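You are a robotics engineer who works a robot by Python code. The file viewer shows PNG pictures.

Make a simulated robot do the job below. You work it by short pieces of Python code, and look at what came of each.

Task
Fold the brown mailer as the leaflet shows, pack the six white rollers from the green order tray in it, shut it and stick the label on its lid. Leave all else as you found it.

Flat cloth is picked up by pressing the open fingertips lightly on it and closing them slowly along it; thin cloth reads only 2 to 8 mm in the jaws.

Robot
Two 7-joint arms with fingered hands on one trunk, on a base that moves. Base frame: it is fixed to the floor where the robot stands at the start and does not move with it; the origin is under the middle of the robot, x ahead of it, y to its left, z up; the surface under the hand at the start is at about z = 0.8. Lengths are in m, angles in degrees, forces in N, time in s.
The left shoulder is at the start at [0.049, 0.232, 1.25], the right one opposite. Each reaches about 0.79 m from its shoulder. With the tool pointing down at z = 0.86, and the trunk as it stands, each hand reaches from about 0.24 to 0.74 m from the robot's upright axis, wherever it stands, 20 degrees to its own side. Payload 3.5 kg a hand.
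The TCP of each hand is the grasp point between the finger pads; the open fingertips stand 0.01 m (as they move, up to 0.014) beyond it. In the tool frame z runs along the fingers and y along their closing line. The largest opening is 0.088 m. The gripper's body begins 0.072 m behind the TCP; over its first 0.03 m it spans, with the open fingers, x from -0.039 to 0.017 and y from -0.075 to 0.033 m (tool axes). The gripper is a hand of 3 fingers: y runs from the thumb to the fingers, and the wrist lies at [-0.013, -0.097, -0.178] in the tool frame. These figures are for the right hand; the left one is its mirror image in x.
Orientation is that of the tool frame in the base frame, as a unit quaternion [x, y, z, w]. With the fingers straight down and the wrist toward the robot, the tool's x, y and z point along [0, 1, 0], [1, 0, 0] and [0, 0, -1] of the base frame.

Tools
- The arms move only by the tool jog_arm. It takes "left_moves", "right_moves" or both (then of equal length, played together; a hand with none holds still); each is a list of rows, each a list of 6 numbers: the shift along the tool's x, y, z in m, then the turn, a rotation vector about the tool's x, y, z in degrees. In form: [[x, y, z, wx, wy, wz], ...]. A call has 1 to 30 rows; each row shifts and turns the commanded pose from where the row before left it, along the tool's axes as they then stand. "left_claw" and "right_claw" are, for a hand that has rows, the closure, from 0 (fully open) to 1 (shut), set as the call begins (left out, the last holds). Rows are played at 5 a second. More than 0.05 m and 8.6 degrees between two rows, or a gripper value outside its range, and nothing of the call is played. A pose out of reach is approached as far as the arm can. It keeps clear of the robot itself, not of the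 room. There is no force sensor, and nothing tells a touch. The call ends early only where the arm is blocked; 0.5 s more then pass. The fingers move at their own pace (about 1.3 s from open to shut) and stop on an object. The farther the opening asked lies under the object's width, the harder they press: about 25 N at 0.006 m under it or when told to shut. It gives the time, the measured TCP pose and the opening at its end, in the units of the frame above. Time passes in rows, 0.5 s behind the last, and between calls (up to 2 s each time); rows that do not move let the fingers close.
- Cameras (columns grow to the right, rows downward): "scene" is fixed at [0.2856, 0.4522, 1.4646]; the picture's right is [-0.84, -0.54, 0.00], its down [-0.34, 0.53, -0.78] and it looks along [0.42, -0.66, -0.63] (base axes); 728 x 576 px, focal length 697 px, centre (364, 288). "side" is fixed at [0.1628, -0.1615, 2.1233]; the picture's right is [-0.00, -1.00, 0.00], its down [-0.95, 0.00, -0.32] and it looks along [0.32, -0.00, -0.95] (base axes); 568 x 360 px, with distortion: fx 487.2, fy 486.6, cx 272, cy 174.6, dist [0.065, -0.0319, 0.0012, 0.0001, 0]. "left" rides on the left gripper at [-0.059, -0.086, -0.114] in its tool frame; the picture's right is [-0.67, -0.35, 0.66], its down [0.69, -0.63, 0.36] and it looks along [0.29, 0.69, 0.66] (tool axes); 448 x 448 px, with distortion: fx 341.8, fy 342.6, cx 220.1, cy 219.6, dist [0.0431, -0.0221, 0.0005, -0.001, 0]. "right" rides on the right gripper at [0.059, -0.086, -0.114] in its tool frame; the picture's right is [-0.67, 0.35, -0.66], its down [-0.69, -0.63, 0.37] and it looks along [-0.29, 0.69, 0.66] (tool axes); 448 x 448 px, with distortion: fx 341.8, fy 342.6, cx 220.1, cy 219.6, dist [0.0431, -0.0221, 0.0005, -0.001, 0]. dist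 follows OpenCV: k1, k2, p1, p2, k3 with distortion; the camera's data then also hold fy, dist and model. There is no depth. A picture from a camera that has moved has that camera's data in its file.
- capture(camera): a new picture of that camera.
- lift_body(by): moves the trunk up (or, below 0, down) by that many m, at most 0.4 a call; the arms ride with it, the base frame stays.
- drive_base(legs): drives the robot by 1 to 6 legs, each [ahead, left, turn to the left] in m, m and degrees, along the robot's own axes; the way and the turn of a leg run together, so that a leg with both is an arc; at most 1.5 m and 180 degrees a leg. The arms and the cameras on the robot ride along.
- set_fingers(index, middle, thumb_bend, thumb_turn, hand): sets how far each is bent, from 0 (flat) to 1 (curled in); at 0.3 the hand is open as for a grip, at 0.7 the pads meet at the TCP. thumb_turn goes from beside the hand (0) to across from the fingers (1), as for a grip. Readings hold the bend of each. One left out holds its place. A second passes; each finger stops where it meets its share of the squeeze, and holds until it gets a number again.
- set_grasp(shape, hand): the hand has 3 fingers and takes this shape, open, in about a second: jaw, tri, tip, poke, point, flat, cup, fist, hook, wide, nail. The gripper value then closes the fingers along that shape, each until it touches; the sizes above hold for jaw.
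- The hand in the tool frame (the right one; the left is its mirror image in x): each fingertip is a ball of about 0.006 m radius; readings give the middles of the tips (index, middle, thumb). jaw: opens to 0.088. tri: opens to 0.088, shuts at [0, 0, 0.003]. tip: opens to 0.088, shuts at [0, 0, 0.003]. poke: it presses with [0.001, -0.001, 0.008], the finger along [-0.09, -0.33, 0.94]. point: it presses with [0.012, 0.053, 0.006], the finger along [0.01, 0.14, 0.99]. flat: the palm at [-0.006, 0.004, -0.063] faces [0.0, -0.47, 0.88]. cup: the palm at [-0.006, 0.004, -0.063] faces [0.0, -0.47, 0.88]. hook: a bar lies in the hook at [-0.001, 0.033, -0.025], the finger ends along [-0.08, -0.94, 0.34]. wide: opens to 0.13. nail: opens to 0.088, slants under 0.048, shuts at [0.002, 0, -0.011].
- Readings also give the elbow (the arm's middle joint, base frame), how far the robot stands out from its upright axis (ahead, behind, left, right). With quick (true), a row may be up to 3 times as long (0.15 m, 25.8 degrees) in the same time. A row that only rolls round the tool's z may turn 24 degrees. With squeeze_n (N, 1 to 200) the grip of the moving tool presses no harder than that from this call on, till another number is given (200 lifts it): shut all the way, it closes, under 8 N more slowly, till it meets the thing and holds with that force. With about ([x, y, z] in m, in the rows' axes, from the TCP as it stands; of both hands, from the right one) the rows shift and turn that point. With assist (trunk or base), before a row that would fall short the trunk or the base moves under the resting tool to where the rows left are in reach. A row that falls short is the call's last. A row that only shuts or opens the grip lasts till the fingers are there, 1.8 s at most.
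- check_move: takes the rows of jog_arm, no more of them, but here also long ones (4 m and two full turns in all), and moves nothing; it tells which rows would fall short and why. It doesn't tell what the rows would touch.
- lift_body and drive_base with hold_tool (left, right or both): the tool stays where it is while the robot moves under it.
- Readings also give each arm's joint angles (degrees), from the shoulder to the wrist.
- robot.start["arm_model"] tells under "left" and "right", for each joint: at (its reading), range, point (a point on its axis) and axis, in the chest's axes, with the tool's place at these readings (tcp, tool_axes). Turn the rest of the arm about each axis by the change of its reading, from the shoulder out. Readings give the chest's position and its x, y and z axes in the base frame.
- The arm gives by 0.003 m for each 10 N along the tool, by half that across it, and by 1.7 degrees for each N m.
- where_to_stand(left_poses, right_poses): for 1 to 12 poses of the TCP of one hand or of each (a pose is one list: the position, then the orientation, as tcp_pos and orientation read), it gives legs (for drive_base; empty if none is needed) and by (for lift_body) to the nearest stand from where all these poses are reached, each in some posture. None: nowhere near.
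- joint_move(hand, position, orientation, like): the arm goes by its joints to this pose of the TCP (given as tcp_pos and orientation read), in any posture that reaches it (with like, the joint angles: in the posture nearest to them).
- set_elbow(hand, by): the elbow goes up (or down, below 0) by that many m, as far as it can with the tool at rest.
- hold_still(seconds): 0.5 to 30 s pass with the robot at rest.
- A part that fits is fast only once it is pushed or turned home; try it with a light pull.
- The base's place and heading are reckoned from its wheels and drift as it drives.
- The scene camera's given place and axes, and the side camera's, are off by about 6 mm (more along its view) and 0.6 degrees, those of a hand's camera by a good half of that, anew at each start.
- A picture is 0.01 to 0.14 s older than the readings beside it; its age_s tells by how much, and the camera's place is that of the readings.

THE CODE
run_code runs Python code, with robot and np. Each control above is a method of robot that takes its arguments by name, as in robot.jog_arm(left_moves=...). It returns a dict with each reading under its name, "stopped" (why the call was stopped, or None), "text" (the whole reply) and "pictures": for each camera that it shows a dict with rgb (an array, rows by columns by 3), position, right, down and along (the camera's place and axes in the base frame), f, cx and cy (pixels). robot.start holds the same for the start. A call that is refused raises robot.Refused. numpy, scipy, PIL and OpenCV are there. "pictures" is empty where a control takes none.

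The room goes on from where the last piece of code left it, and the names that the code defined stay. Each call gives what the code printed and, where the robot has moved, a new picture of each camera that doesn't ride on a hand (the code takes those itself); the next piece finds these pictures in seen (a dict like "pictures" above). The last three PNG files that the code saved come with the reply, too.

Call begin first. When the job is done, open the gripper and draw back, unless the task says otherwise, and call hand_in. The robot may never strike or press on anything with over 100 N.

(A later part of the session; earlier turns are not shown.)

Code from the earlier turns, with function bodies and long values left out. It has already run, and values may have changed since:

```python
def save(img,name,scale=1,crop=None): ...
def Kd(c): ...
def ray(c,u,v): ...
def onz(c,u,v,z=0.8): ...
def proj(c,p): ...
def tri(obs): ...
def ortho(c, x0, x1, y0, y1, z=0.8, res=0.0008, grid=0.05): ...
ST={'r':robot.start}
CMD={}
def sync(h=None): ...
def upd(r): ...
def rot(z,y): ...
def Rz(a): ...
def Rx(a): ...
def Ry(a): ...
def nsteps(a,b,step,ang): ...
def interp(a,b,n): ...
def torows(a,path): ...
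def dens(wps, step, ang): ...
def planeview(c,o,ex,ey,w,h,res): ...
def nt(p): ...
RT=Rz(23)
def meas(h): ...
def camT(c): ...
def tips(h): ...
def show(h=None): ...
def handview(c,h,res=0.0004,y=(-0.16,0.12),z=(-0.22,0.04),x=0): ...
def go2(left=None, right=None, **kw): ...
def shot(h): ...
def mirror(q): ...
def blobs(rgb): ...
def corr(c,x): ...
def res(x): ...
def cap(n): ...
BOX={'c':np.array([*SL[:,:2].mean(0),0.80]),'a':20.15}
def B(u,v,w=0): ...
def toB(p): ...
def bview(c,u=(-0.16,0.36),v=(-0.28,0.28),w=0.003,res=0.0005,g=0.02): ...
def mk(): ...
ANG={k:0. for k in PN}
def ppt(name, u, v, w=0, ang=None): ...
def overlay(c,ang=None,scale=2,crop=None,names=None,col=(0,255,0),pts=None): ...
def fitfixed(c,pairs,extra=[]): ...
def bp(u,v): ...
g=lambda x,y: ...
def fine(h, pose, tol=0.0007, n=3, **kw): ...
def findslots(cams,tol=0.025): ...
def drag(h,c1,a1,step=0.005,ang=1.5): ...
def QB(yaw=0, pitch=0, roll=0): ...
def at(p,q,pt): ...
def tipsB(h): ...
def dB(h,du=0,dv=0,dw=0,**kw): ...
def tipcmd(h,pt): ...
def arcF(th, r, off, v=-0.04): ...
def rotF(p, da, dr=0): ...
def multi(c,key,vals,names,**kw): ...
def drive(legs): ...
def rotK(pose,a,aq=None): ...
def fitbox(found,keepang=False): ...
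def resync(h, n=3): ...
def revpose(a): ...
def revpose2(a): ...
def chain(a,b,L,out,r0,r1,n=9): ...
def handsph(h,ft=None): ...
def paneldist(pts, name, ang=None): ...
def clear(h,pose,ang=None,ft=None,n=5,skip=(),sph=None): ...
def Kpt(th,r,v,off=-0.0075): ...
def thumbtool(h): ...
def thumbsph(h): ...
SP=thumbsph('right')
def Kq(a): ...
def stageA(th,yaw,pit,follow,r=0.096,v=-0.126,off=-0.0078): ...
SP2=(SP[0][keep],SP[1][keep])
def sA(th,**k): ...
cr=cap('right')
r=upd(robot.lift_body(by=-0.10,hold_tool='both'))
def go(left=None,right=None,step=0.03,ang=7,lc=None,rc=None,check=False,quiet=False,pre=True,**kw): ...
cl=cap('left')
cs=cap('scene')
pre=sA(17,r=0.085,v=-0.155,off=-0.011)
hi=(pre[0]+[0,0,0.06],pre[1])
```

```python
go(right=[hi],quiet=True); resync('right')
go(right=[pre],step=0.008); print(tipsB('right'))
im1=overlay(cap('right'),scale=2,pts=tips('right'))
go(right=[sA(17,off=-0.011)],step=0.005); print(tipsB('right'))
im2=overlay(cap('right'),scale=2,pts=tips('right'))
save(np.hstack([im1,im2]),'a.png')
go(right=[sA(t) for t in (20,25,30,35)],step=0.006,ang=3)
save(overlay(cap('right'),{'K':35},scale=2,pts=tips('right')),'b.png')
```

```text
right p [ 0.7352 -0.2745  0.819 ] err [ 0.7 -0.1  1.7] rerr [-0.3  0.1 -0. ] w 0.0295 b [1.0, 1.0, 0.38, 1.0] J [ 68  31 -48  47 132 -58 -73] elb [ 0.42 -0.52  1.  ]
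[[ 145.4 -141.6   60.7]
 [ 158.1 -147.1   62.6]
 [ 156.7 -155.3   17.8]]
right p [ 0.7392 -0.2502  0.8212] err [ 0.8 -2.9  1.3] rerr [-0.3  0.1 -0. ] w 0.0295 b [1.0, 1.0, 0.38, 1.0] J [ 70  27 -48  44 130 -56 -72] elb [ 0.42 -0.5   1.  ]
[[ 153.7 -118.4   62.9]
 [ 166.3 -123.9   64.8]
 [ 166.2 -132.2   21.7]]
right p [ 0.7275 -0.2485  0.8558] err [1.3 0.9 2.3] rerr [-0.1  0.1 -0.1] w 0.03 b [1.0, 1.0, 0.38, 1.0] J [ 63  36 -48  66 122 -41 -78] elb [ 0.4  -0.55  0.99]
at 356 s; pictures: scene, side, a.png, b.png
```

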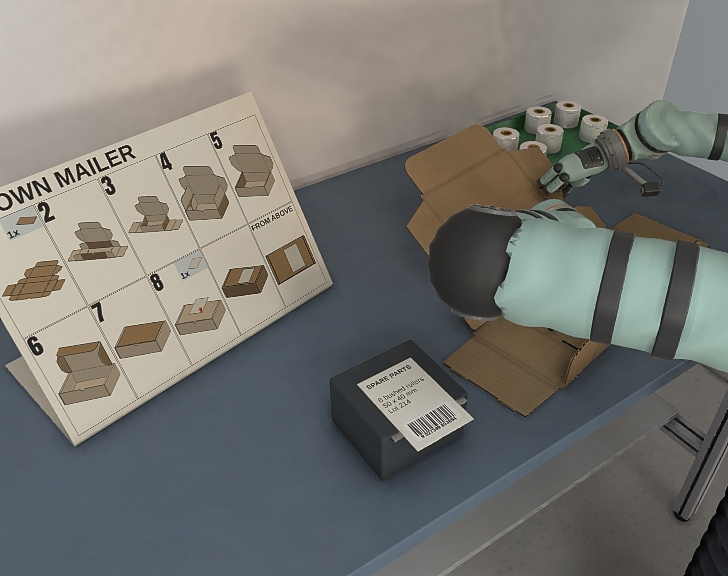

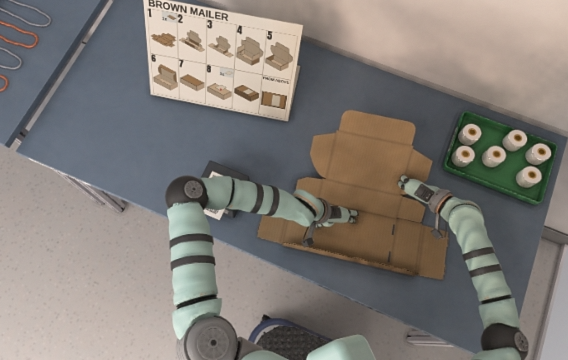

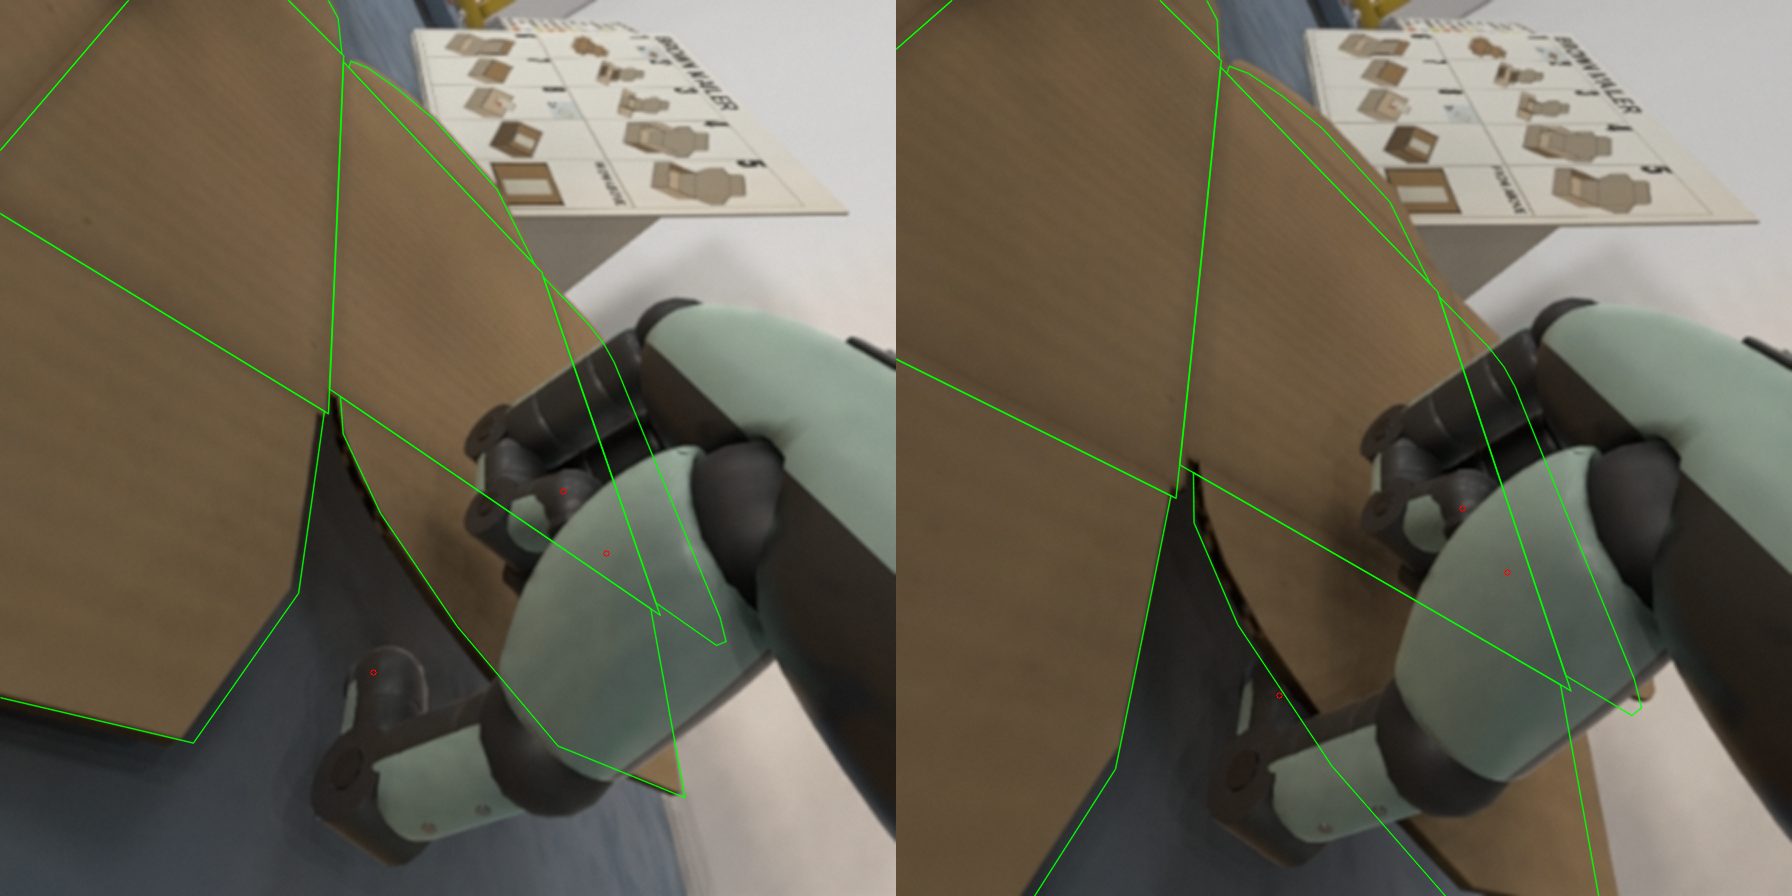

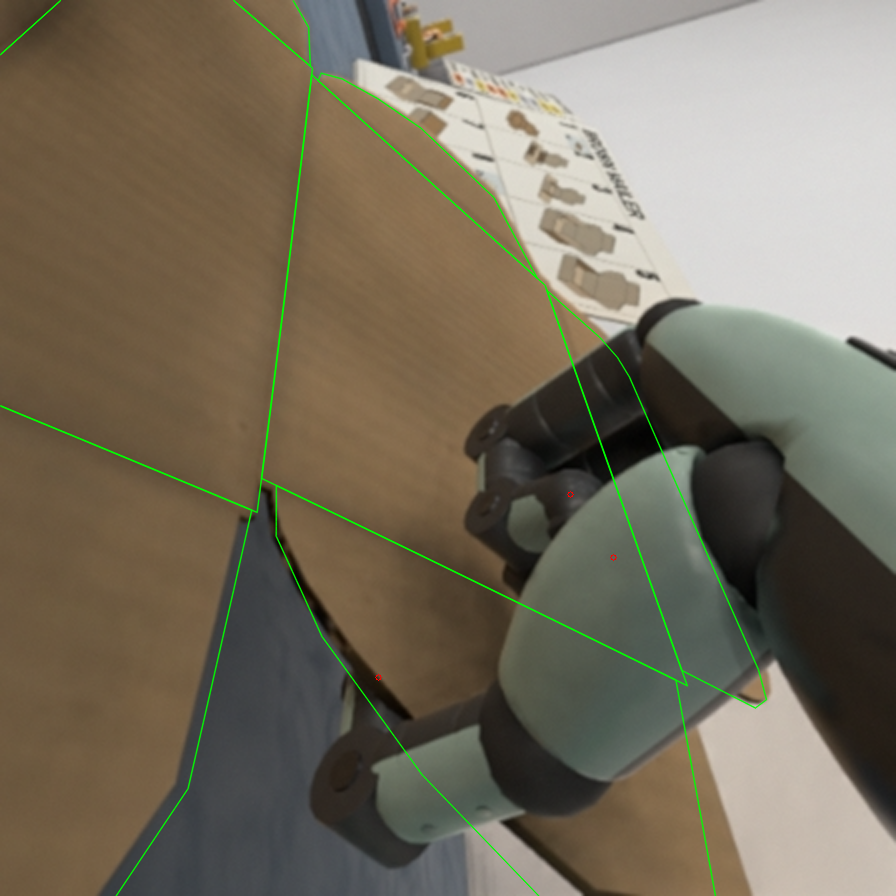

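```python
go(right=[sA(t) for t in range(40,66,5)],step=0.008,ang=3)
im1=overlay(cap('right'),{'K':65},scale=2)
go(right=[sA(t) for t in range(70,86,5)],step=0.008,ang=3)
im2=overlay(cap('right'),{'K':85},scale=2)
save(np.hstack([im1,im2]),'a.png')
save(overlay(cap('scene'),{'K':85},scale=3,crop=(370,60,728,430)),'b.png')
go(right=[sA(t) for t in range(80,49,-5)],step=0.008,ang=3)
save(overlay(cap('right'),{'K':50},scale=2),'c.png')
```

```text
right p [ 0.6893 -0.2565  0.8931] err [ 0.  -0.6  1. ] rerr [0.1 0.  0.4] w 0.0301 b [1.0, 1.0, 0.38, 1.0] J [ 47  38 -36  88 113 -28 -98] elb [ 0.34 -0.58  0.94]
right p [ 0.6565 -0.2653  0.9076] err [ 0.3 -3.4  2.3] rerr [-0.1 -0.  -0.1] w 0.0303 b [1.0, 1.0, 0.38, 1.0] J [  34   32  -25   96  117  -29 -122] elb [ 0.29 -0.57  0.89]
right p [ 0.7103 -0.2525  0.8756] err [ 0.1 -0.3  0.4] rerr [ 0.3 -0.1  0.3] w 0.0299 b [1.0, 1.0, 0.38, 1.0] J [ 56  39 -43  78 117 -32 -87] elb [ 0.38 -0.57  0.97]
at 365 s; pictures: scene, side, a.png, b.png, c.png
```

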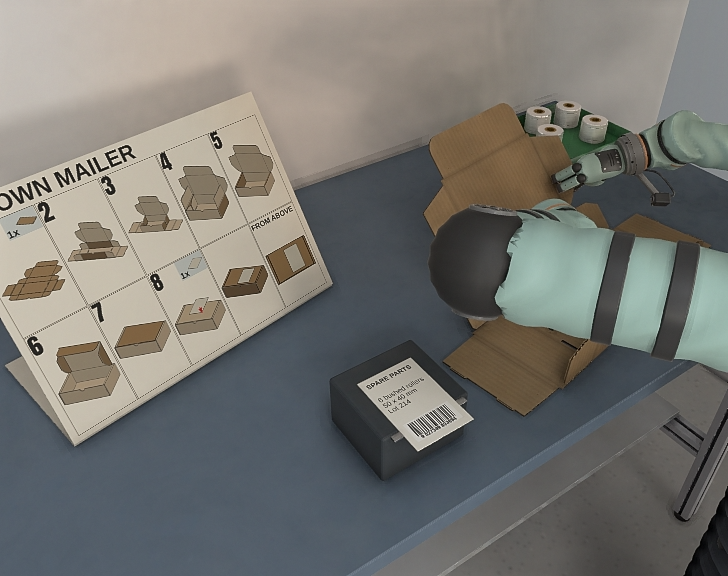

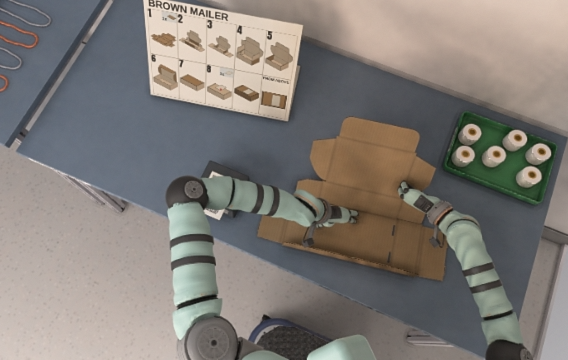

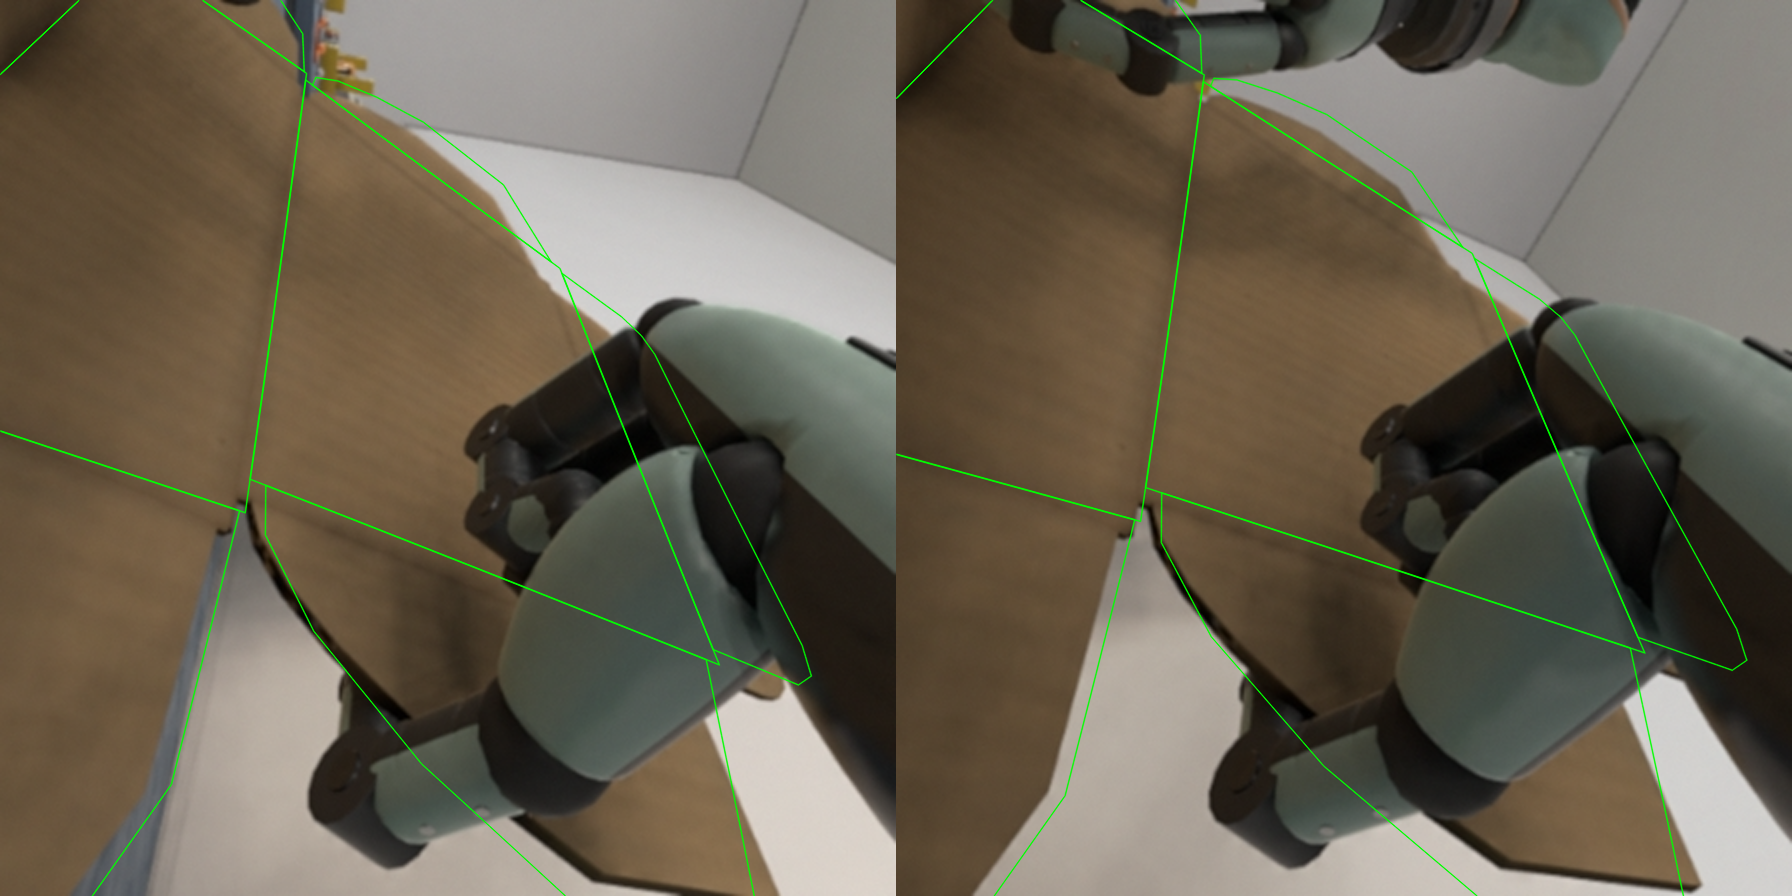

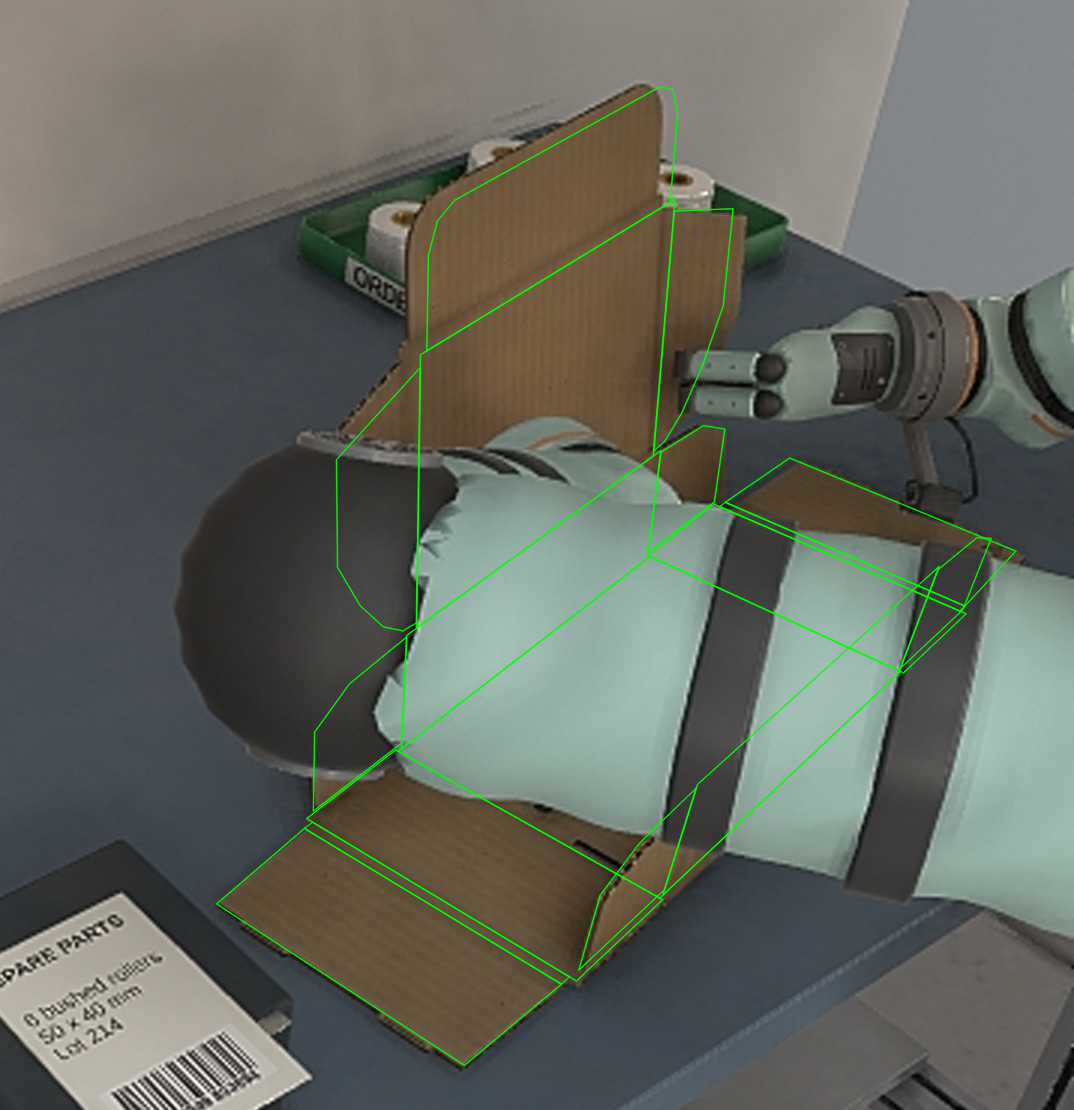

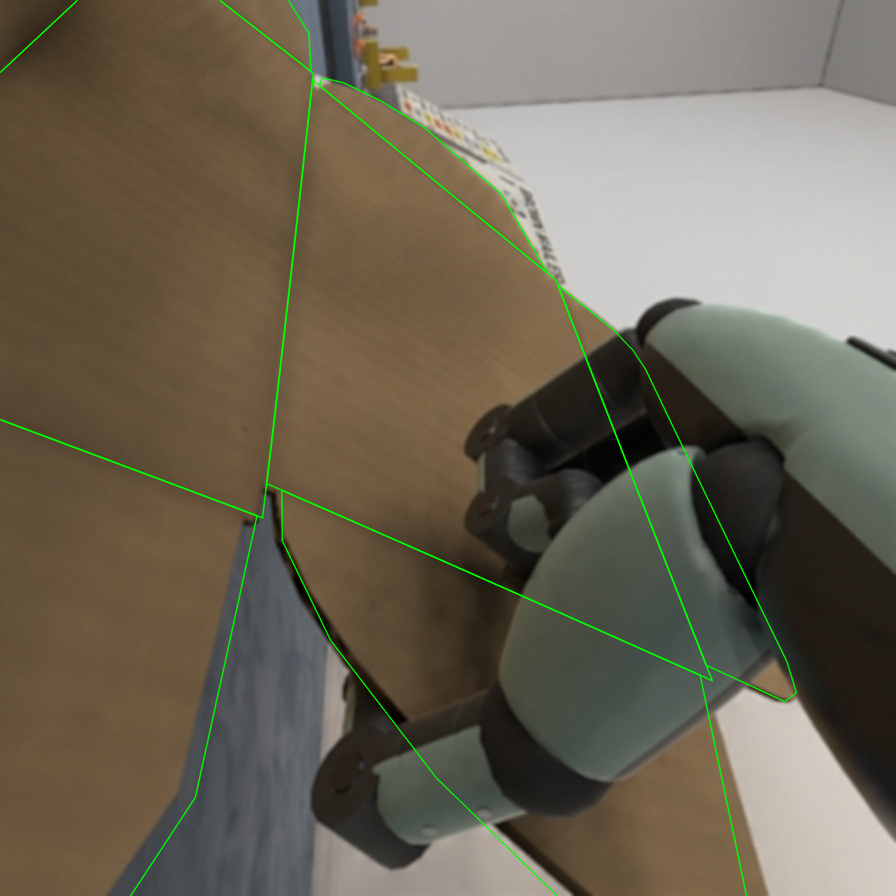

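```python
go(right=[sA(45),sA(45,r=0.088,v=-0.16,off=-0.009)],step=0.006,ang=3,quiet=True)
go(right=[sA(45,r=0.088,v=-0.22,off=0.02)],step=0.015)
cr=cap('right');cs=cap('scene');cl=cap('left')
fitbox(findslots([cl,cs,cr]))
save(np.hstack([multi(cr,'K',[35,40,45,50],['K','lid','dR'],scale=2),multi(cs,'K',[35,40,45,50],['K','lid','dL','dR','tuck'],scale=4,crop=(400,80,624,304))]),'a.png')
FLAT=np.array([[0.0107,0.0814,-0.0211],[-0.0087,0.0888,-0.0167],[0.0336,0.0481,-0.0393]])
POINT=np.array([[0.012,0.0554,-0.0008],[-0.0084,-0.007,-0.044],[0.0162,0.0288,-0.0227]])
LONG=np.array([[0.0107,0.0814,-0.0211],[-0.0087,0.0888,-0.0167],[0.0,-0.004,-0.033]])
def Kq(a): return Rz(BOX['a'])*Ry(-a)*Rz(-BOX['a'])
for th,rr in ((43,0.06),(60,0.058),(90,0.055),(130,0.055)):
    best=[]
    sp=handsph('right',LONG); k=np.ones(len(sp[1]),bool);k[8]=False; sp=(sp[0][k],sp[1][k])
    for yaw in (90,100,110):
        for pit in (-10,10,25):
            for fo in (-45,-30,-15,0,15):
                ps=at(Kpt(th,rr,-0.095),Kq(fo)*QB(yaw,pit),LONG[0]); c=clear('right',ps,{'K':th,'lid':0},sph=sp,n=3)
                best.append((c[0][0],yaw,pit,fo,c))
    best.sort(reverse=True); print(th); [print('  ',b) for b in best[:10]]
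```

```text
right p [ 0.7083 -0.3458  0.8872] err [-0.2 -0.9  3.3] rerr [0.1 0.1 0.3] w 0.0294 b [1.0, 1.0, 0.38, 1.0] J [ 52  48 -37  78 130 -45 -88] elb [ 0.35 -0.62  0.98]
BOX {'c': array([ 0.545 , -0.1787,  0.8   ]), 'a': 9.283357566882751} 3 [[0.7, -0.2], [-0.7, 0.5], [-0.0, -0.4]]
43
   (-1.6, 100, -10, -45, [(-1.6, 'tray', 'flange'), (0.0, 'lid', 'index'), (0.2, 'dR', 'index')])
   (-2.5, 90, 10, -45, [(-2.5, 'tray', 'wrist'), (-2.3, 'dR', 'index'), (-0.5, 'K', 'index')])
   (-3.3, 100, 10, -30, [(-3.3, 'dR', 'index'), (-1.4, 'lid', 'index'), (-1.3, 'K', 'index')])
   (-4.0, 90, 25, -30, [(-4.0, 'dR', 'index'), (-2.3, 'K', 'index'), (-2.3, 'table', 'thumb')])
   (-4.0, 90, -10, -45, [(-4.0, 'dR', 'index'), (-1.1, 'lid', 'index'), (-0.1, 'K', 'index')])
   (-4.4, 110, -10, -30, [(-4.4, 'dR', 'index'), (-3.1, 'lid', 'index'), (-1.3, 'K', 'index')])
   (-5.4, 110, 10, -15, [(-5.4, 'dR', 'index'), (-2.3, 'lid', 'index'), (-2.2, 'K', 'index')])
   (-5.5, 90, 25, -15, [(-5.5, 'table', 'thumb'), (-4.9, 'dR', 'index'), (-4.7, 'K', 'index')])
   (-6.5, 90, 10, 0, [(-6.5, 'dR', 'middle'), (-5.6, 'K', 'index'), (-5.0, 'lid', 'index')])
   (-6.6, 90, 10, 15, [(-6.6, 'K', 'index'), (-6.5, 'dR', 'middle'), (-4.2, 'lid', 'index')])
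60
   (2.6, 100, -10, -45, [(2.6, 'K', 'index'), (2.6, 'lid', 'index'), (3.8, 'dR', 'index')])
   (2.1, 90, -10, -45, [(2.1, 'K', 'index'), (2.1, 'lid', 'index'), (3.3, 'dR', 'index')])
   (1.6, 90, 10, -45, [(1.6, 'K', 'index'), (1.7, 'lid', 'index'), (2.7, 'dR', 'index')])
   (0.9, 110, -10, -30, [(0.9, 'K', 'index'), (0.9, 'lid', 'index'), (2.1, 'dR', 'index')])
   (0.8, 100, 10, -30, [(0.8, 'K', 'index'), (0.9, 'lid', 'index'), (1.8, 'dR', 'index')])
   (0.3, 100, -10, -30, [(0.3, 'K', 'index'), (0.3, 'lid', 'index'), (0.8, 'dR', 'index')])
   (-0.1, 110, 10, -15, [(-0.1, 'K', 'index'), (-0.0, 'lid', 'index'), (0.3, 'dR', 'index')])
   (-0.3, 100, 25, -15, [(-0.3, 'K', 'index'), (-0.1, 'dR', 'index'), (0.2, 'eKR', 'index')])
   (-0.3, 90, 25, -30, [(-0.3, 'K', 'index'), (-0.1, 'dR', 'index'), (-0.1, 'eKR', 'index')])
   (-0.4, 90, 25, -45, [(-0.4, 'eKR', 'thumb'), (1.1, 'K', 'index'), (1.7, 'lid', 'index')])
90
   (7.0, 110, -10, -45, [(7.0, 'K', 'index'), (8.1, 'lid', 'index'), (10.0, 'dR', 'index')])
   (6.6, 100, -10, -45, [(6.6, 'K', 'index'), (7.6, 'lid', 'index'), (9.4, 'dR', 'index')])
   (6.2, 90, -10, -45, [(6.2, 'K', 'index'), (7.0, 'lid', 'index'), (8.8, 'dR', 'index')])
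   (5.3, 110, 10, -30, [(5.3, 'K', 'index'), (6.7, 'lid', 'index'), (8.1, 'eKR', 'index')])
   (5.3, 110, -10, -30, [(5.3, 'K', 'index'), (5.9, 'lid', 'index'), (7.8, 'dR', 'index')])
   (4.8, 100, -10, -30, [(4.8, 'K', 'index'), (5.4, 'lid', 'index'), (7.2, 'dR', 'index')])
   (4.4, 100, 10, -30, [(4.4, 'K', 'index'), (5.6, 'lid', 'index'), (7.2, 'dR', 'index')])
   (4.3, 90, -10, -30, [(4.3, 'K', 'index'), (4.8, 'lid', 'index'), (6.6, 'dR', 'index')])
   (4.1, 90, 10, -45, [(4.1, 'eKR', 'thumb'), (5.0, 'K', 'index'), (6.4, 'lid', 'index')])
   (3.7, 110, 10, -15, [(3.7, 'K', 'index'), (4.7, 'lid', 'index'), (6.3, 'dR', 'index')])
130
   (6.5, 110, -10, 0, [(6.5, 'K', 'index'), (7.4, 'lid', 'index'), (9.2, 'dR', 'index')])
   (6.5, 90, -10, -15, [(6.5, 'K', 'middle'), (8.4, 'lid', 'index'), (10.3, 'dR', 'index')])
   (6.4, 110, 10, -15, [(6.4, 'K', 'middle'), (9.5, 'lid', 'index'), (9.6, 'eKR', 'index')])
   (6.4, 100, 10, -15, [(6.4, 'K', 'index'), (8.1, 'eKR', 'thumb'), (8.6, 'lid', 'index')])
   (6.1, 110, 10, 0, [(6.1, 'K', 'index'), (7.9, 'lid', 'index'), (8.8, 'eKR', 'index')])
   (6.0, 100, -10, 0, [(6.0, 'K', 'index'), (6.9, 'lid', 'index'), (8.7, 'dR', 'index')])
   (5.7, 100, -10, -15, [(5.7, 'K', 'middle'), (8.9, 'lid', 'index'), (10.8, 'dR', 'index')])
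   (5.6, 90, -10, 0, [(5.6, 'K', 'index'), (6.3, 'lid', 'index'), (8.1, 'dR', 'index')])
   (5.3, 100, 10, 0, [(5.3, 'K', 'index'), (6.8, 'lid', 'index'), (8.0, 'eKR', 'index')])
   (4.9, 90, 25, -30, [(4.9, 'eKR', 'thumb'), (5.0, 'K', 'index'), (6.4, 'iR', 'thumb')])
at 369 s; pictures: scene, side, a.png
```

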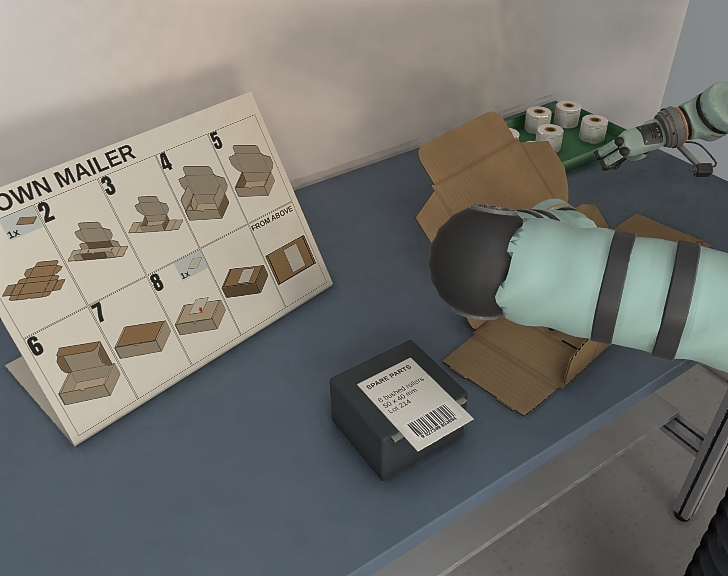

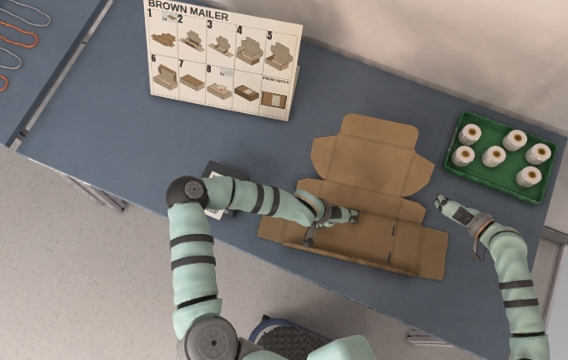

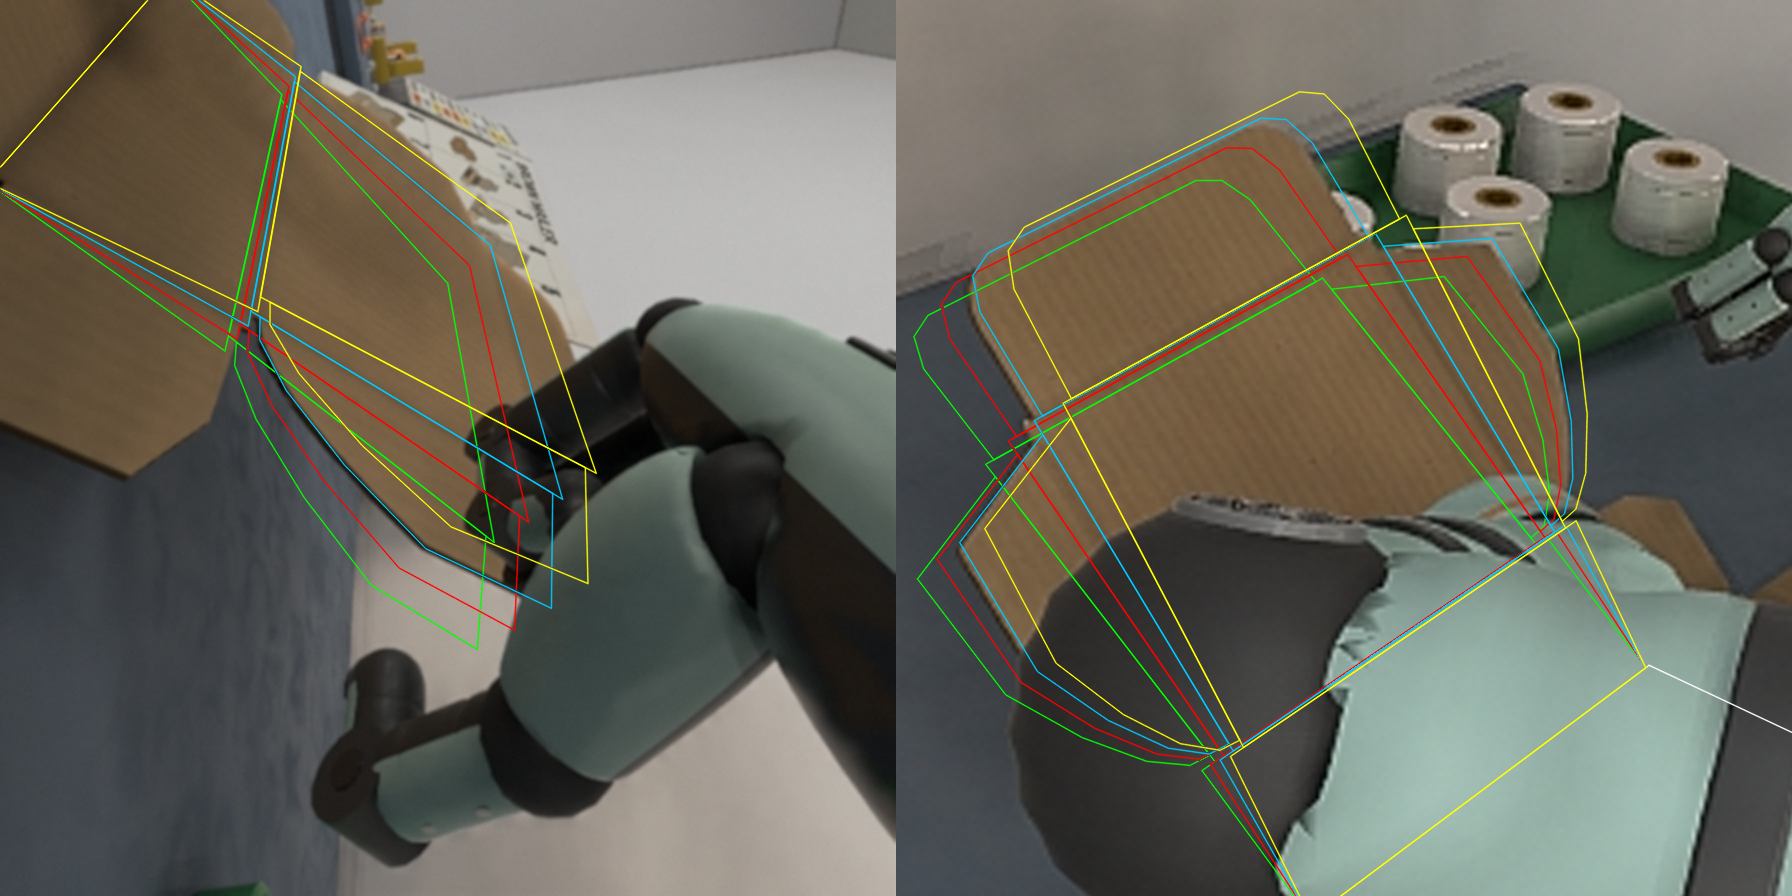

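```python
ANG['K']=45
go(right=(B(0.05,-0.27,0.13),QB(85,10)),quiet=True)
dB('left',dw=0.015,step=0.004,quiet=True)
def drive(legs,**kw):
    r=upd(robot.drive_base(legs=legs,**kw)); b=r['robot x, y, heading']
    print('base',RT.apply([b[0],b[1],0])[:2],b[2]+23,r['stands out']); sync(); return r
drive([[0.06,0,0]],hold_tool='both')
r=upd(robot.set_grasp(shape='flat',hand='right'))
r=upd(robot.set_fingers(index=0.0,middle=0.0,thumb_bend=1.0,thumb_turn=0.95,hand='right')); r=upd(robot.hold_still(seconds=2)); print(r['right_fingertips'],r['right_bend'])
LONG=np.array(r['right_fingertips'])
cl=cap('left');cr=cap('right');fitbox(findslots([cl,cr]));fitbox(findslots([cl,cr,cap('scene')]))
resync('left')
go(left=(B(0.015,0.05,0.0085),QB(-68)),step=0.003); print(tipsB('left'))
sp=handsph('right',LONG); k=np.ones(len(sp[1]),bool);k[8]=False; sp=(sp[0][k],sp[1][k])
def sB(th,r=0.058,v=-0.092,off=-0.0075):
    fo=np.interp(th,[45,90,130],[-22,-12,0]); pit=np.interp(th,[45,90,130],[15,10,0])
    return at(Kpt(th,r,v,off),Kq(fo)*QB(100,pit),LONG[0])
for th in (45,55,70,90,110,130): print(th,clear('right',sB(th),{'K':th,'lid':0},sph=sp))
ins=[sB(45,r=0.068,v=v,off=-0.016) for v in (-0.2,-0.16,-0.13,-0.11,-0.092)]
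for p in ins: print(clear('right',p))
go(right=ins+[sB(t) for t in (50,70,90,110,130)],check=True)
```

```text
base [ 0.1269 -0.2072] 0.5 [0.592, 0.253, 0.493, 0.543]
[[0.01, 0.0818, -0.0208], [-0.0085, 0.0887, -0.0165], [0.0348, 0.0348, -0.0408]] [0.0, 0.0, 0.99, 0.05]
BOX {'c': array([ 0.5443, -0.1778,  0.8   ]), 'a': 9.267147175788656} 5 [[0.6, 2.2], [-0.2, 2.4], [0.8, -2.9], [-0.3, -1.2], [-0.8, -0.4]]
BOX {'c': array([ 0.5444, -0.1779,  0.8   ]), 'a': 9.202492306670063} 6 [[0.6, 2.0], [-0.2, 2.3], [1.1, -3.0], [-0.3, -1.4], [-0.8, -0.5], [-0.5, 0.7]]
left p [ 0.5521 -0.1248  0.8111] err [0.9 1.4 2.6] rerr [-0.2 -0.4  0.2] w 0.0876 b [0.3, 0.3, 0.3, 0.97] J [ 82  60 -93 122  59 -40  50] elb [0.44 0.22 1.11]
[[30.5  3.4  9.9]
 [45.   7.8  8.8]
 [-2.2 97.  10.1]]
45 [(-4.5, 'dR', 'index'), (-4.2, 'eKR', 'thumb'), (-1.9, 'K', 'index'), (-1.4, 'lid', 'index'), (4.3, 'tray', 'wrist')]
55 [(-2.1, 'eKR', 'thumb'), (-1.8, 'dR', 'index'), (-0.9, 'K', 'index'), (-0.6, 'lid', 'index'), (21.3, 'tray', 'wrist')]
70 [(0.1, 'eKR', 'thumb'), (0.4, 'K', 'index'), (0.6, 'lid', 'index'), (1.0, 'dR', 'index'), (39.8, 'table', 'middle')]
90 [(1.7, 'eKR', 'thumb'), (2.2, 'K', 'index'), (2.4, 'lid', 'index'), (4.1, 'dR', 'index'), (46.8, 'table', 'middle')]
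110 [(3.9, 'K', 'index'), (4.1, 'lid', 'index'), (5.4, 'dR', 'thumb'), (7.1, 'eKR', 'thumb'), (44.3, 'floor', 'middle')]
130 [(4.3, 'dR', 'thumb'), (5.6, 'K', 'index'), (5.9, 'lid', 'index'), (10.8, 'eKR', 'index'), (37.5, 'floor', 'middle')]
[(-12.4, 'tray', 'flange'), (23.6, 'table', 'middle'), (25.4, 'eKR', 'index'), (53.4, 'dR', 'middle'), (62.1, 'iR', 'thumb')]
[(-11.4, 'tray', 'flange'), (10.4, 'eKR', 'index'), (23.6, 'table', 'middle'), (27.5, 'dR', 'middle'), (43.7, 'K', 'middle')]
[(-7.0, 'tray', 'flange'), (9.0, 'eKR', 'index'), (10.1, 'dR', 'index'), (18.2, 'K', 'index'), (23.6, 'table', 'middle')]
[(-3.8, 'tray', 'flange'), (2.1, 'eKR', 'thumb'), (3.9, 'dR', 'index'), (8.6, 'K', 'index'), (10.1, 'lid', 'index')]
[(-4.5, 'eKR', 'thumb'), (-1.0, 'tray', 'flange'), (3.0, 'dR', 'index'), (5.7, 'lid', 'index'), (8.6, 'K', 'index')]
18 rows: right hand would fall short: row 4, 5, 6 (row 4: the arm is stretched; short by 0.004 m and 1.0 degrees; another posture of the arm reaches the last pose; with assist the robot looks for a place from which the rows are in reach)
at 383 s; pictures: scene, side
```

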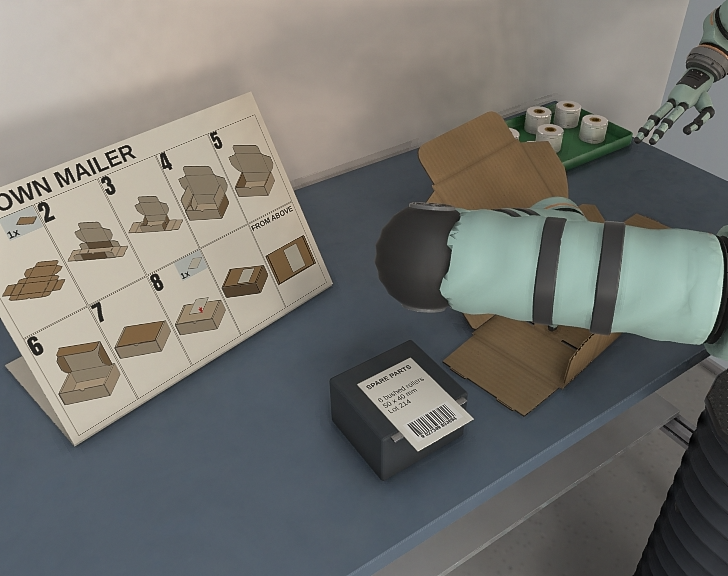

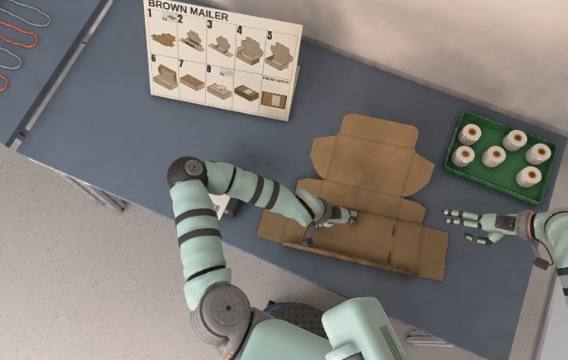

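```python
r=upd(robot.set_fingers(thumb_bend=0.3,hand='right')); r=upd(robot.hold_still(seconds=1))
r=upd(robot.set_fingers(thumb_turn=1.0,hand='right')); r=upd(robot.hold_still(seconds=1)); print(r['right_fingertips'],r['right_bend'])
r=upd(robot.set_fingers(thumb_bend=1.0,hand='right')); r=upd(robot.hold_still(seconds=2)); print(r['right_fingertips'],r['right_bend'])
LONG=np.array(r['right_fingertips'])
sp=handsph('right',LONG); k=np.ones(len(sp[1]),bool);k[8]=False; sp=(sp[0][k],sp[1][k])
def sB(th,r=None,v=-0.092,off=-0.0075):
    T_=[45,70,90,130]
    fo=np.interp(th,T_,[-15,-15,-10,0]); pit=np.interp(th,T_,[8,10,10,0]); yaw=np.interp(th,T_,[86,95,98,98])
    r=np.interp(th,T_,[0.068,0.06,0.057,0.055]) if r is None else r
    return at(Kpt(th,r,v,off),Kq(fo)*QB(yaw,pit),LONG[0])
for th in (45,55,70,90,110,130): print(th,clear('right',sB(th),{'K':th,'lid':0},sph=sp))
ins=[sB(45,v=v,off=-0.016,r=0.078) for v in (-0.2,-0.16,-0.13,-0.11,-0.092)]
for p in ins: print(clear('right',p))
go(right=ins+[sB(t) for t in (50,70,90,110,130)],check=True)
```

```text
[[0.01, 0.0818, -0.0208], [-0.0085, 0.0887, -0.0165], [0.0016, -0.0496, 0.0006]] [0.0, 0.0, 0.32, 1.0]
[[0.01, 0.0818, -0.0208], [-0.0085, 0.0887, -0.0165], [0.0088, 0.0144, -0.0057]] [0.0, 0.0, 0.84, 0.76]
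45 [(-7.0, 'dR', 'index'), (-4.9, 'lid', 'index'), (-2.0, 'eKR', 'thumb'), (0.5, 'K', 'index'), (15.2, 'table', 'thumb')]
55 [(-7.8, 'dR', 'index'), (-4.0, 'lid', 'index'), (-0.7, 'K', 'index'), (-0.3, 'eKR', 'thumb'), (19.3, 'table', 'thumb')]
70 [(-0.9, 'dR', 'index'), (-0.4, 'K', 'index'), (-0.4, 'lid', 'index'), (3.7, 'eKR', 'index'), (21.5, 'table', 'thumb')]
90 [(1.8, 'K', 'index'), (2.2, 'lid', 'index'), (3.5, 'dR', 'index'), (4.8, 'eKR', 'thumb'), (23.5, 'oR', 'thumb')]
110 [(0.3, 'eKR', 'thumb'), (3.6, 'K', 'index'), (4.3, 'lid', 'index'), (6.3, 'dR', 'index'), (25.7, 'oR', 'thumb')]
130 [(-1.8, 'eKR', 'thumb'), (5.5, 'K', 'index'), (6.6, 'lid', 'index'), (8.9, 'dR', 'index'), (24.2, 'oR', 'thumb')]
[(16.3, 'table', 'thumb'), (31.9, 'eKR', 'index'), (39.6, 'tray', 'flange'), (50.4, 'dR', 'middle'), (58.8, 'iR', 'thumb')]
[(15.9, 'eKR', 'index'), (16.3, 'table', 'thumb'), (21.3, 'dR', 'index'), (42.7, 'tray', 'flange'), (46.2, 'K', 'index')]
[(1.4, 'dR', 'index'), (13.7, 'eKR', 'index'), (16.3, 'table', 'thumb'), (20.6, 'K', 'index'), (24.1, 'lid', 'index')]
[(-7.7, 'dR', 'index'), (9.8, 'lid', 'index'), (12.2, 'K', 'index'), (12.8, 'eKR', 'index'), (16.3, 'table', 'thumb')]
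[(-7.7, 'dR', 'index'), (-0.2, 'lid', 'index'), (10.0, 'eKR', 'thumb'), (12.2, 'K', 'index'), (16.3, 'table', 'thumb')]
18 rows: right hand would fall short: row 5 (row 5: the arm is stretched; short by 0.016 m and 2.0 degrees; another posture of the arm reaches the last pose; with assist the robot looks for a place from which the rows are in reach)
at 391 s; pictures: scene, side
```

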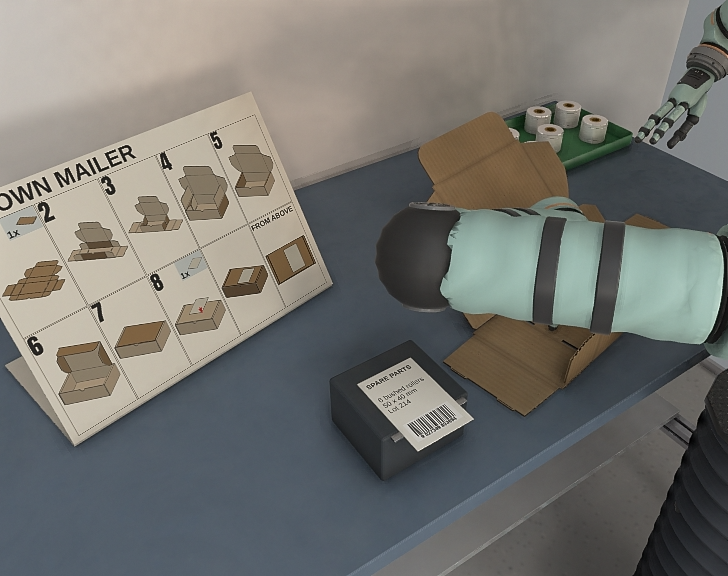

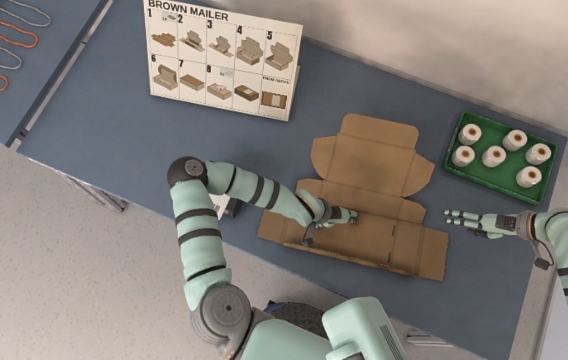

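```python
r=upd(robot.set_fingers(thumb_bend=0.6,thumb_turn=1.0,hand='right')); r=upd(robot.hold_still(seconds=1.5)); print(r['right_fingertips'],r['right_bend'])
LONG=np.array(r['right_fingertips'])
sp=handsph('right',LONG); k=np.ones(len(sp[1]),bool);k[8]=False; sp=(sp[0][k],sp[1][k])
def sB(th,r=None,v=-0.092,off=-0.0075):
    T_=[45,70,90,130]
    fo=np.interp(th,T_,[-8,-12,-10,0]); pit=np.interp(th,T_,[5,8,8,0]); yaw=np.interp(th,T_,[86,95,98,98])
    r=np.interp(th,T_,[0.068,0.06,0.057,0.055]) if r is None else r
    return at(Kpt(th,r,v,off),Kq(fo)*QB(yaw,pit),LONG[0])
for th in (45,55,70,90,110,130): print(th,clear('right',sB(th),{'K':th,'lid':0},sph=sp))
ins=[sB(45,v=v,off=-0.018,r=0.074) for v in (-0.2,-0.16,-0.13,-0.11,-0.092)]
for p in ins: print(clear('right',p))
go(right=ins+[sB(t) for t in (50,70,90,110,130)],check=True)
show('right')
```

```text
[[0.01, 0.0818, -0.0208], [-0.0085, 0.0887, -0.0165], [0.0183, -0.0056, 0.0022]] [0.0, 0.0, 0.74, 0.69]
45 [(-7.0, 'dR', 'middle'), (-5.2, 'lid', 'index'), (-0.1, 'K', 'index'), (1.4, 'eKR', 'thumb'), (9.6, 'table', 'thumb')]
55 [(-6.9, 'dR', 'index'), (-5.2, 'lid', 'index'), (-1.2, 'K', 'index'), (2.6, 'eKR', 'thumb'), (13.5, 'table', 'thumb')]
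70 [(-2.6, 'dR', 'index'), (-0.9, 'lid', 'index'), (-0.8, 'K', 'index'), (3.0, 'eKR', 'thumb'), (14.9, 'table', 'thumb')]
90 [(-2.9, 'eKR', 'thumb'), (1.8, 'K', 'index'), (2.1, 'lid', 'index'), (3.5, 'dR', 'index'), (14.5, 'oR', 'thumb')]
110 [(-6.3, 'eKR', 'thumb'), (3.6, 'K', 'index'), (4.3, 'lid', 'index'), (6.4, 'dR', 'index'), (18.2, 'oR', 'thumb')]
130 [(-3.1, 'eKR', 'thumb'), (5.5, 'K', 'index'), (6.6, 'lid', 'index'), (8.9, 'dR', 'index'), (16.3, 'oR', 'thumb')]
[(6.4, 'table', 'thumb'), (30.0, 'eKR', 'index'), (50.9, 'dR', 'middle'), (52.1, 'tray', 'flange'), (53.8, 'iR', 'thumb')]
[(6.4, 'table', 'thumb'), (15.0, 'eKR', 'index'), (21.1, 'dR', 'middle'), (44.8, 'iR', 'thumb'), (46.2, 'K', 'index')]
[(3.3, 'dR', 'index'), (6.4, 'table', 'thumb'), (12.9, 'eKR', 'index'), (20.4, 'K', 'index'), (25.2, 'lid', 'index')]
[(-6.8, 'dR', 'index'), (6.4, 'table', 'thumb'), (10.7, 'lid', 'index'), (11.7, 'K', 'index'), (11.8, 'eKR', 'index')]
[(-6.8, 'dR', 'index'), (0.1, 'lid', 'index'), (6.4, 'table', 'thumb'), (9.1, 'eKR', 'thumb'), (10.8, 'K', 'index')]
16 rows: every row is in reach
right p [ 0.6411 -0.439   0.9322] err [ 1.  -0.3 -0.1] rerr [0. 0. 0.] w 0.0747 b [0.0, 0.0, 0.74, 0.69] J [ 63  69 -47  87 152 -88 -45] elb [ 0.4  -0.68  1.08]
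at 394 s; pictures: scene, side
```

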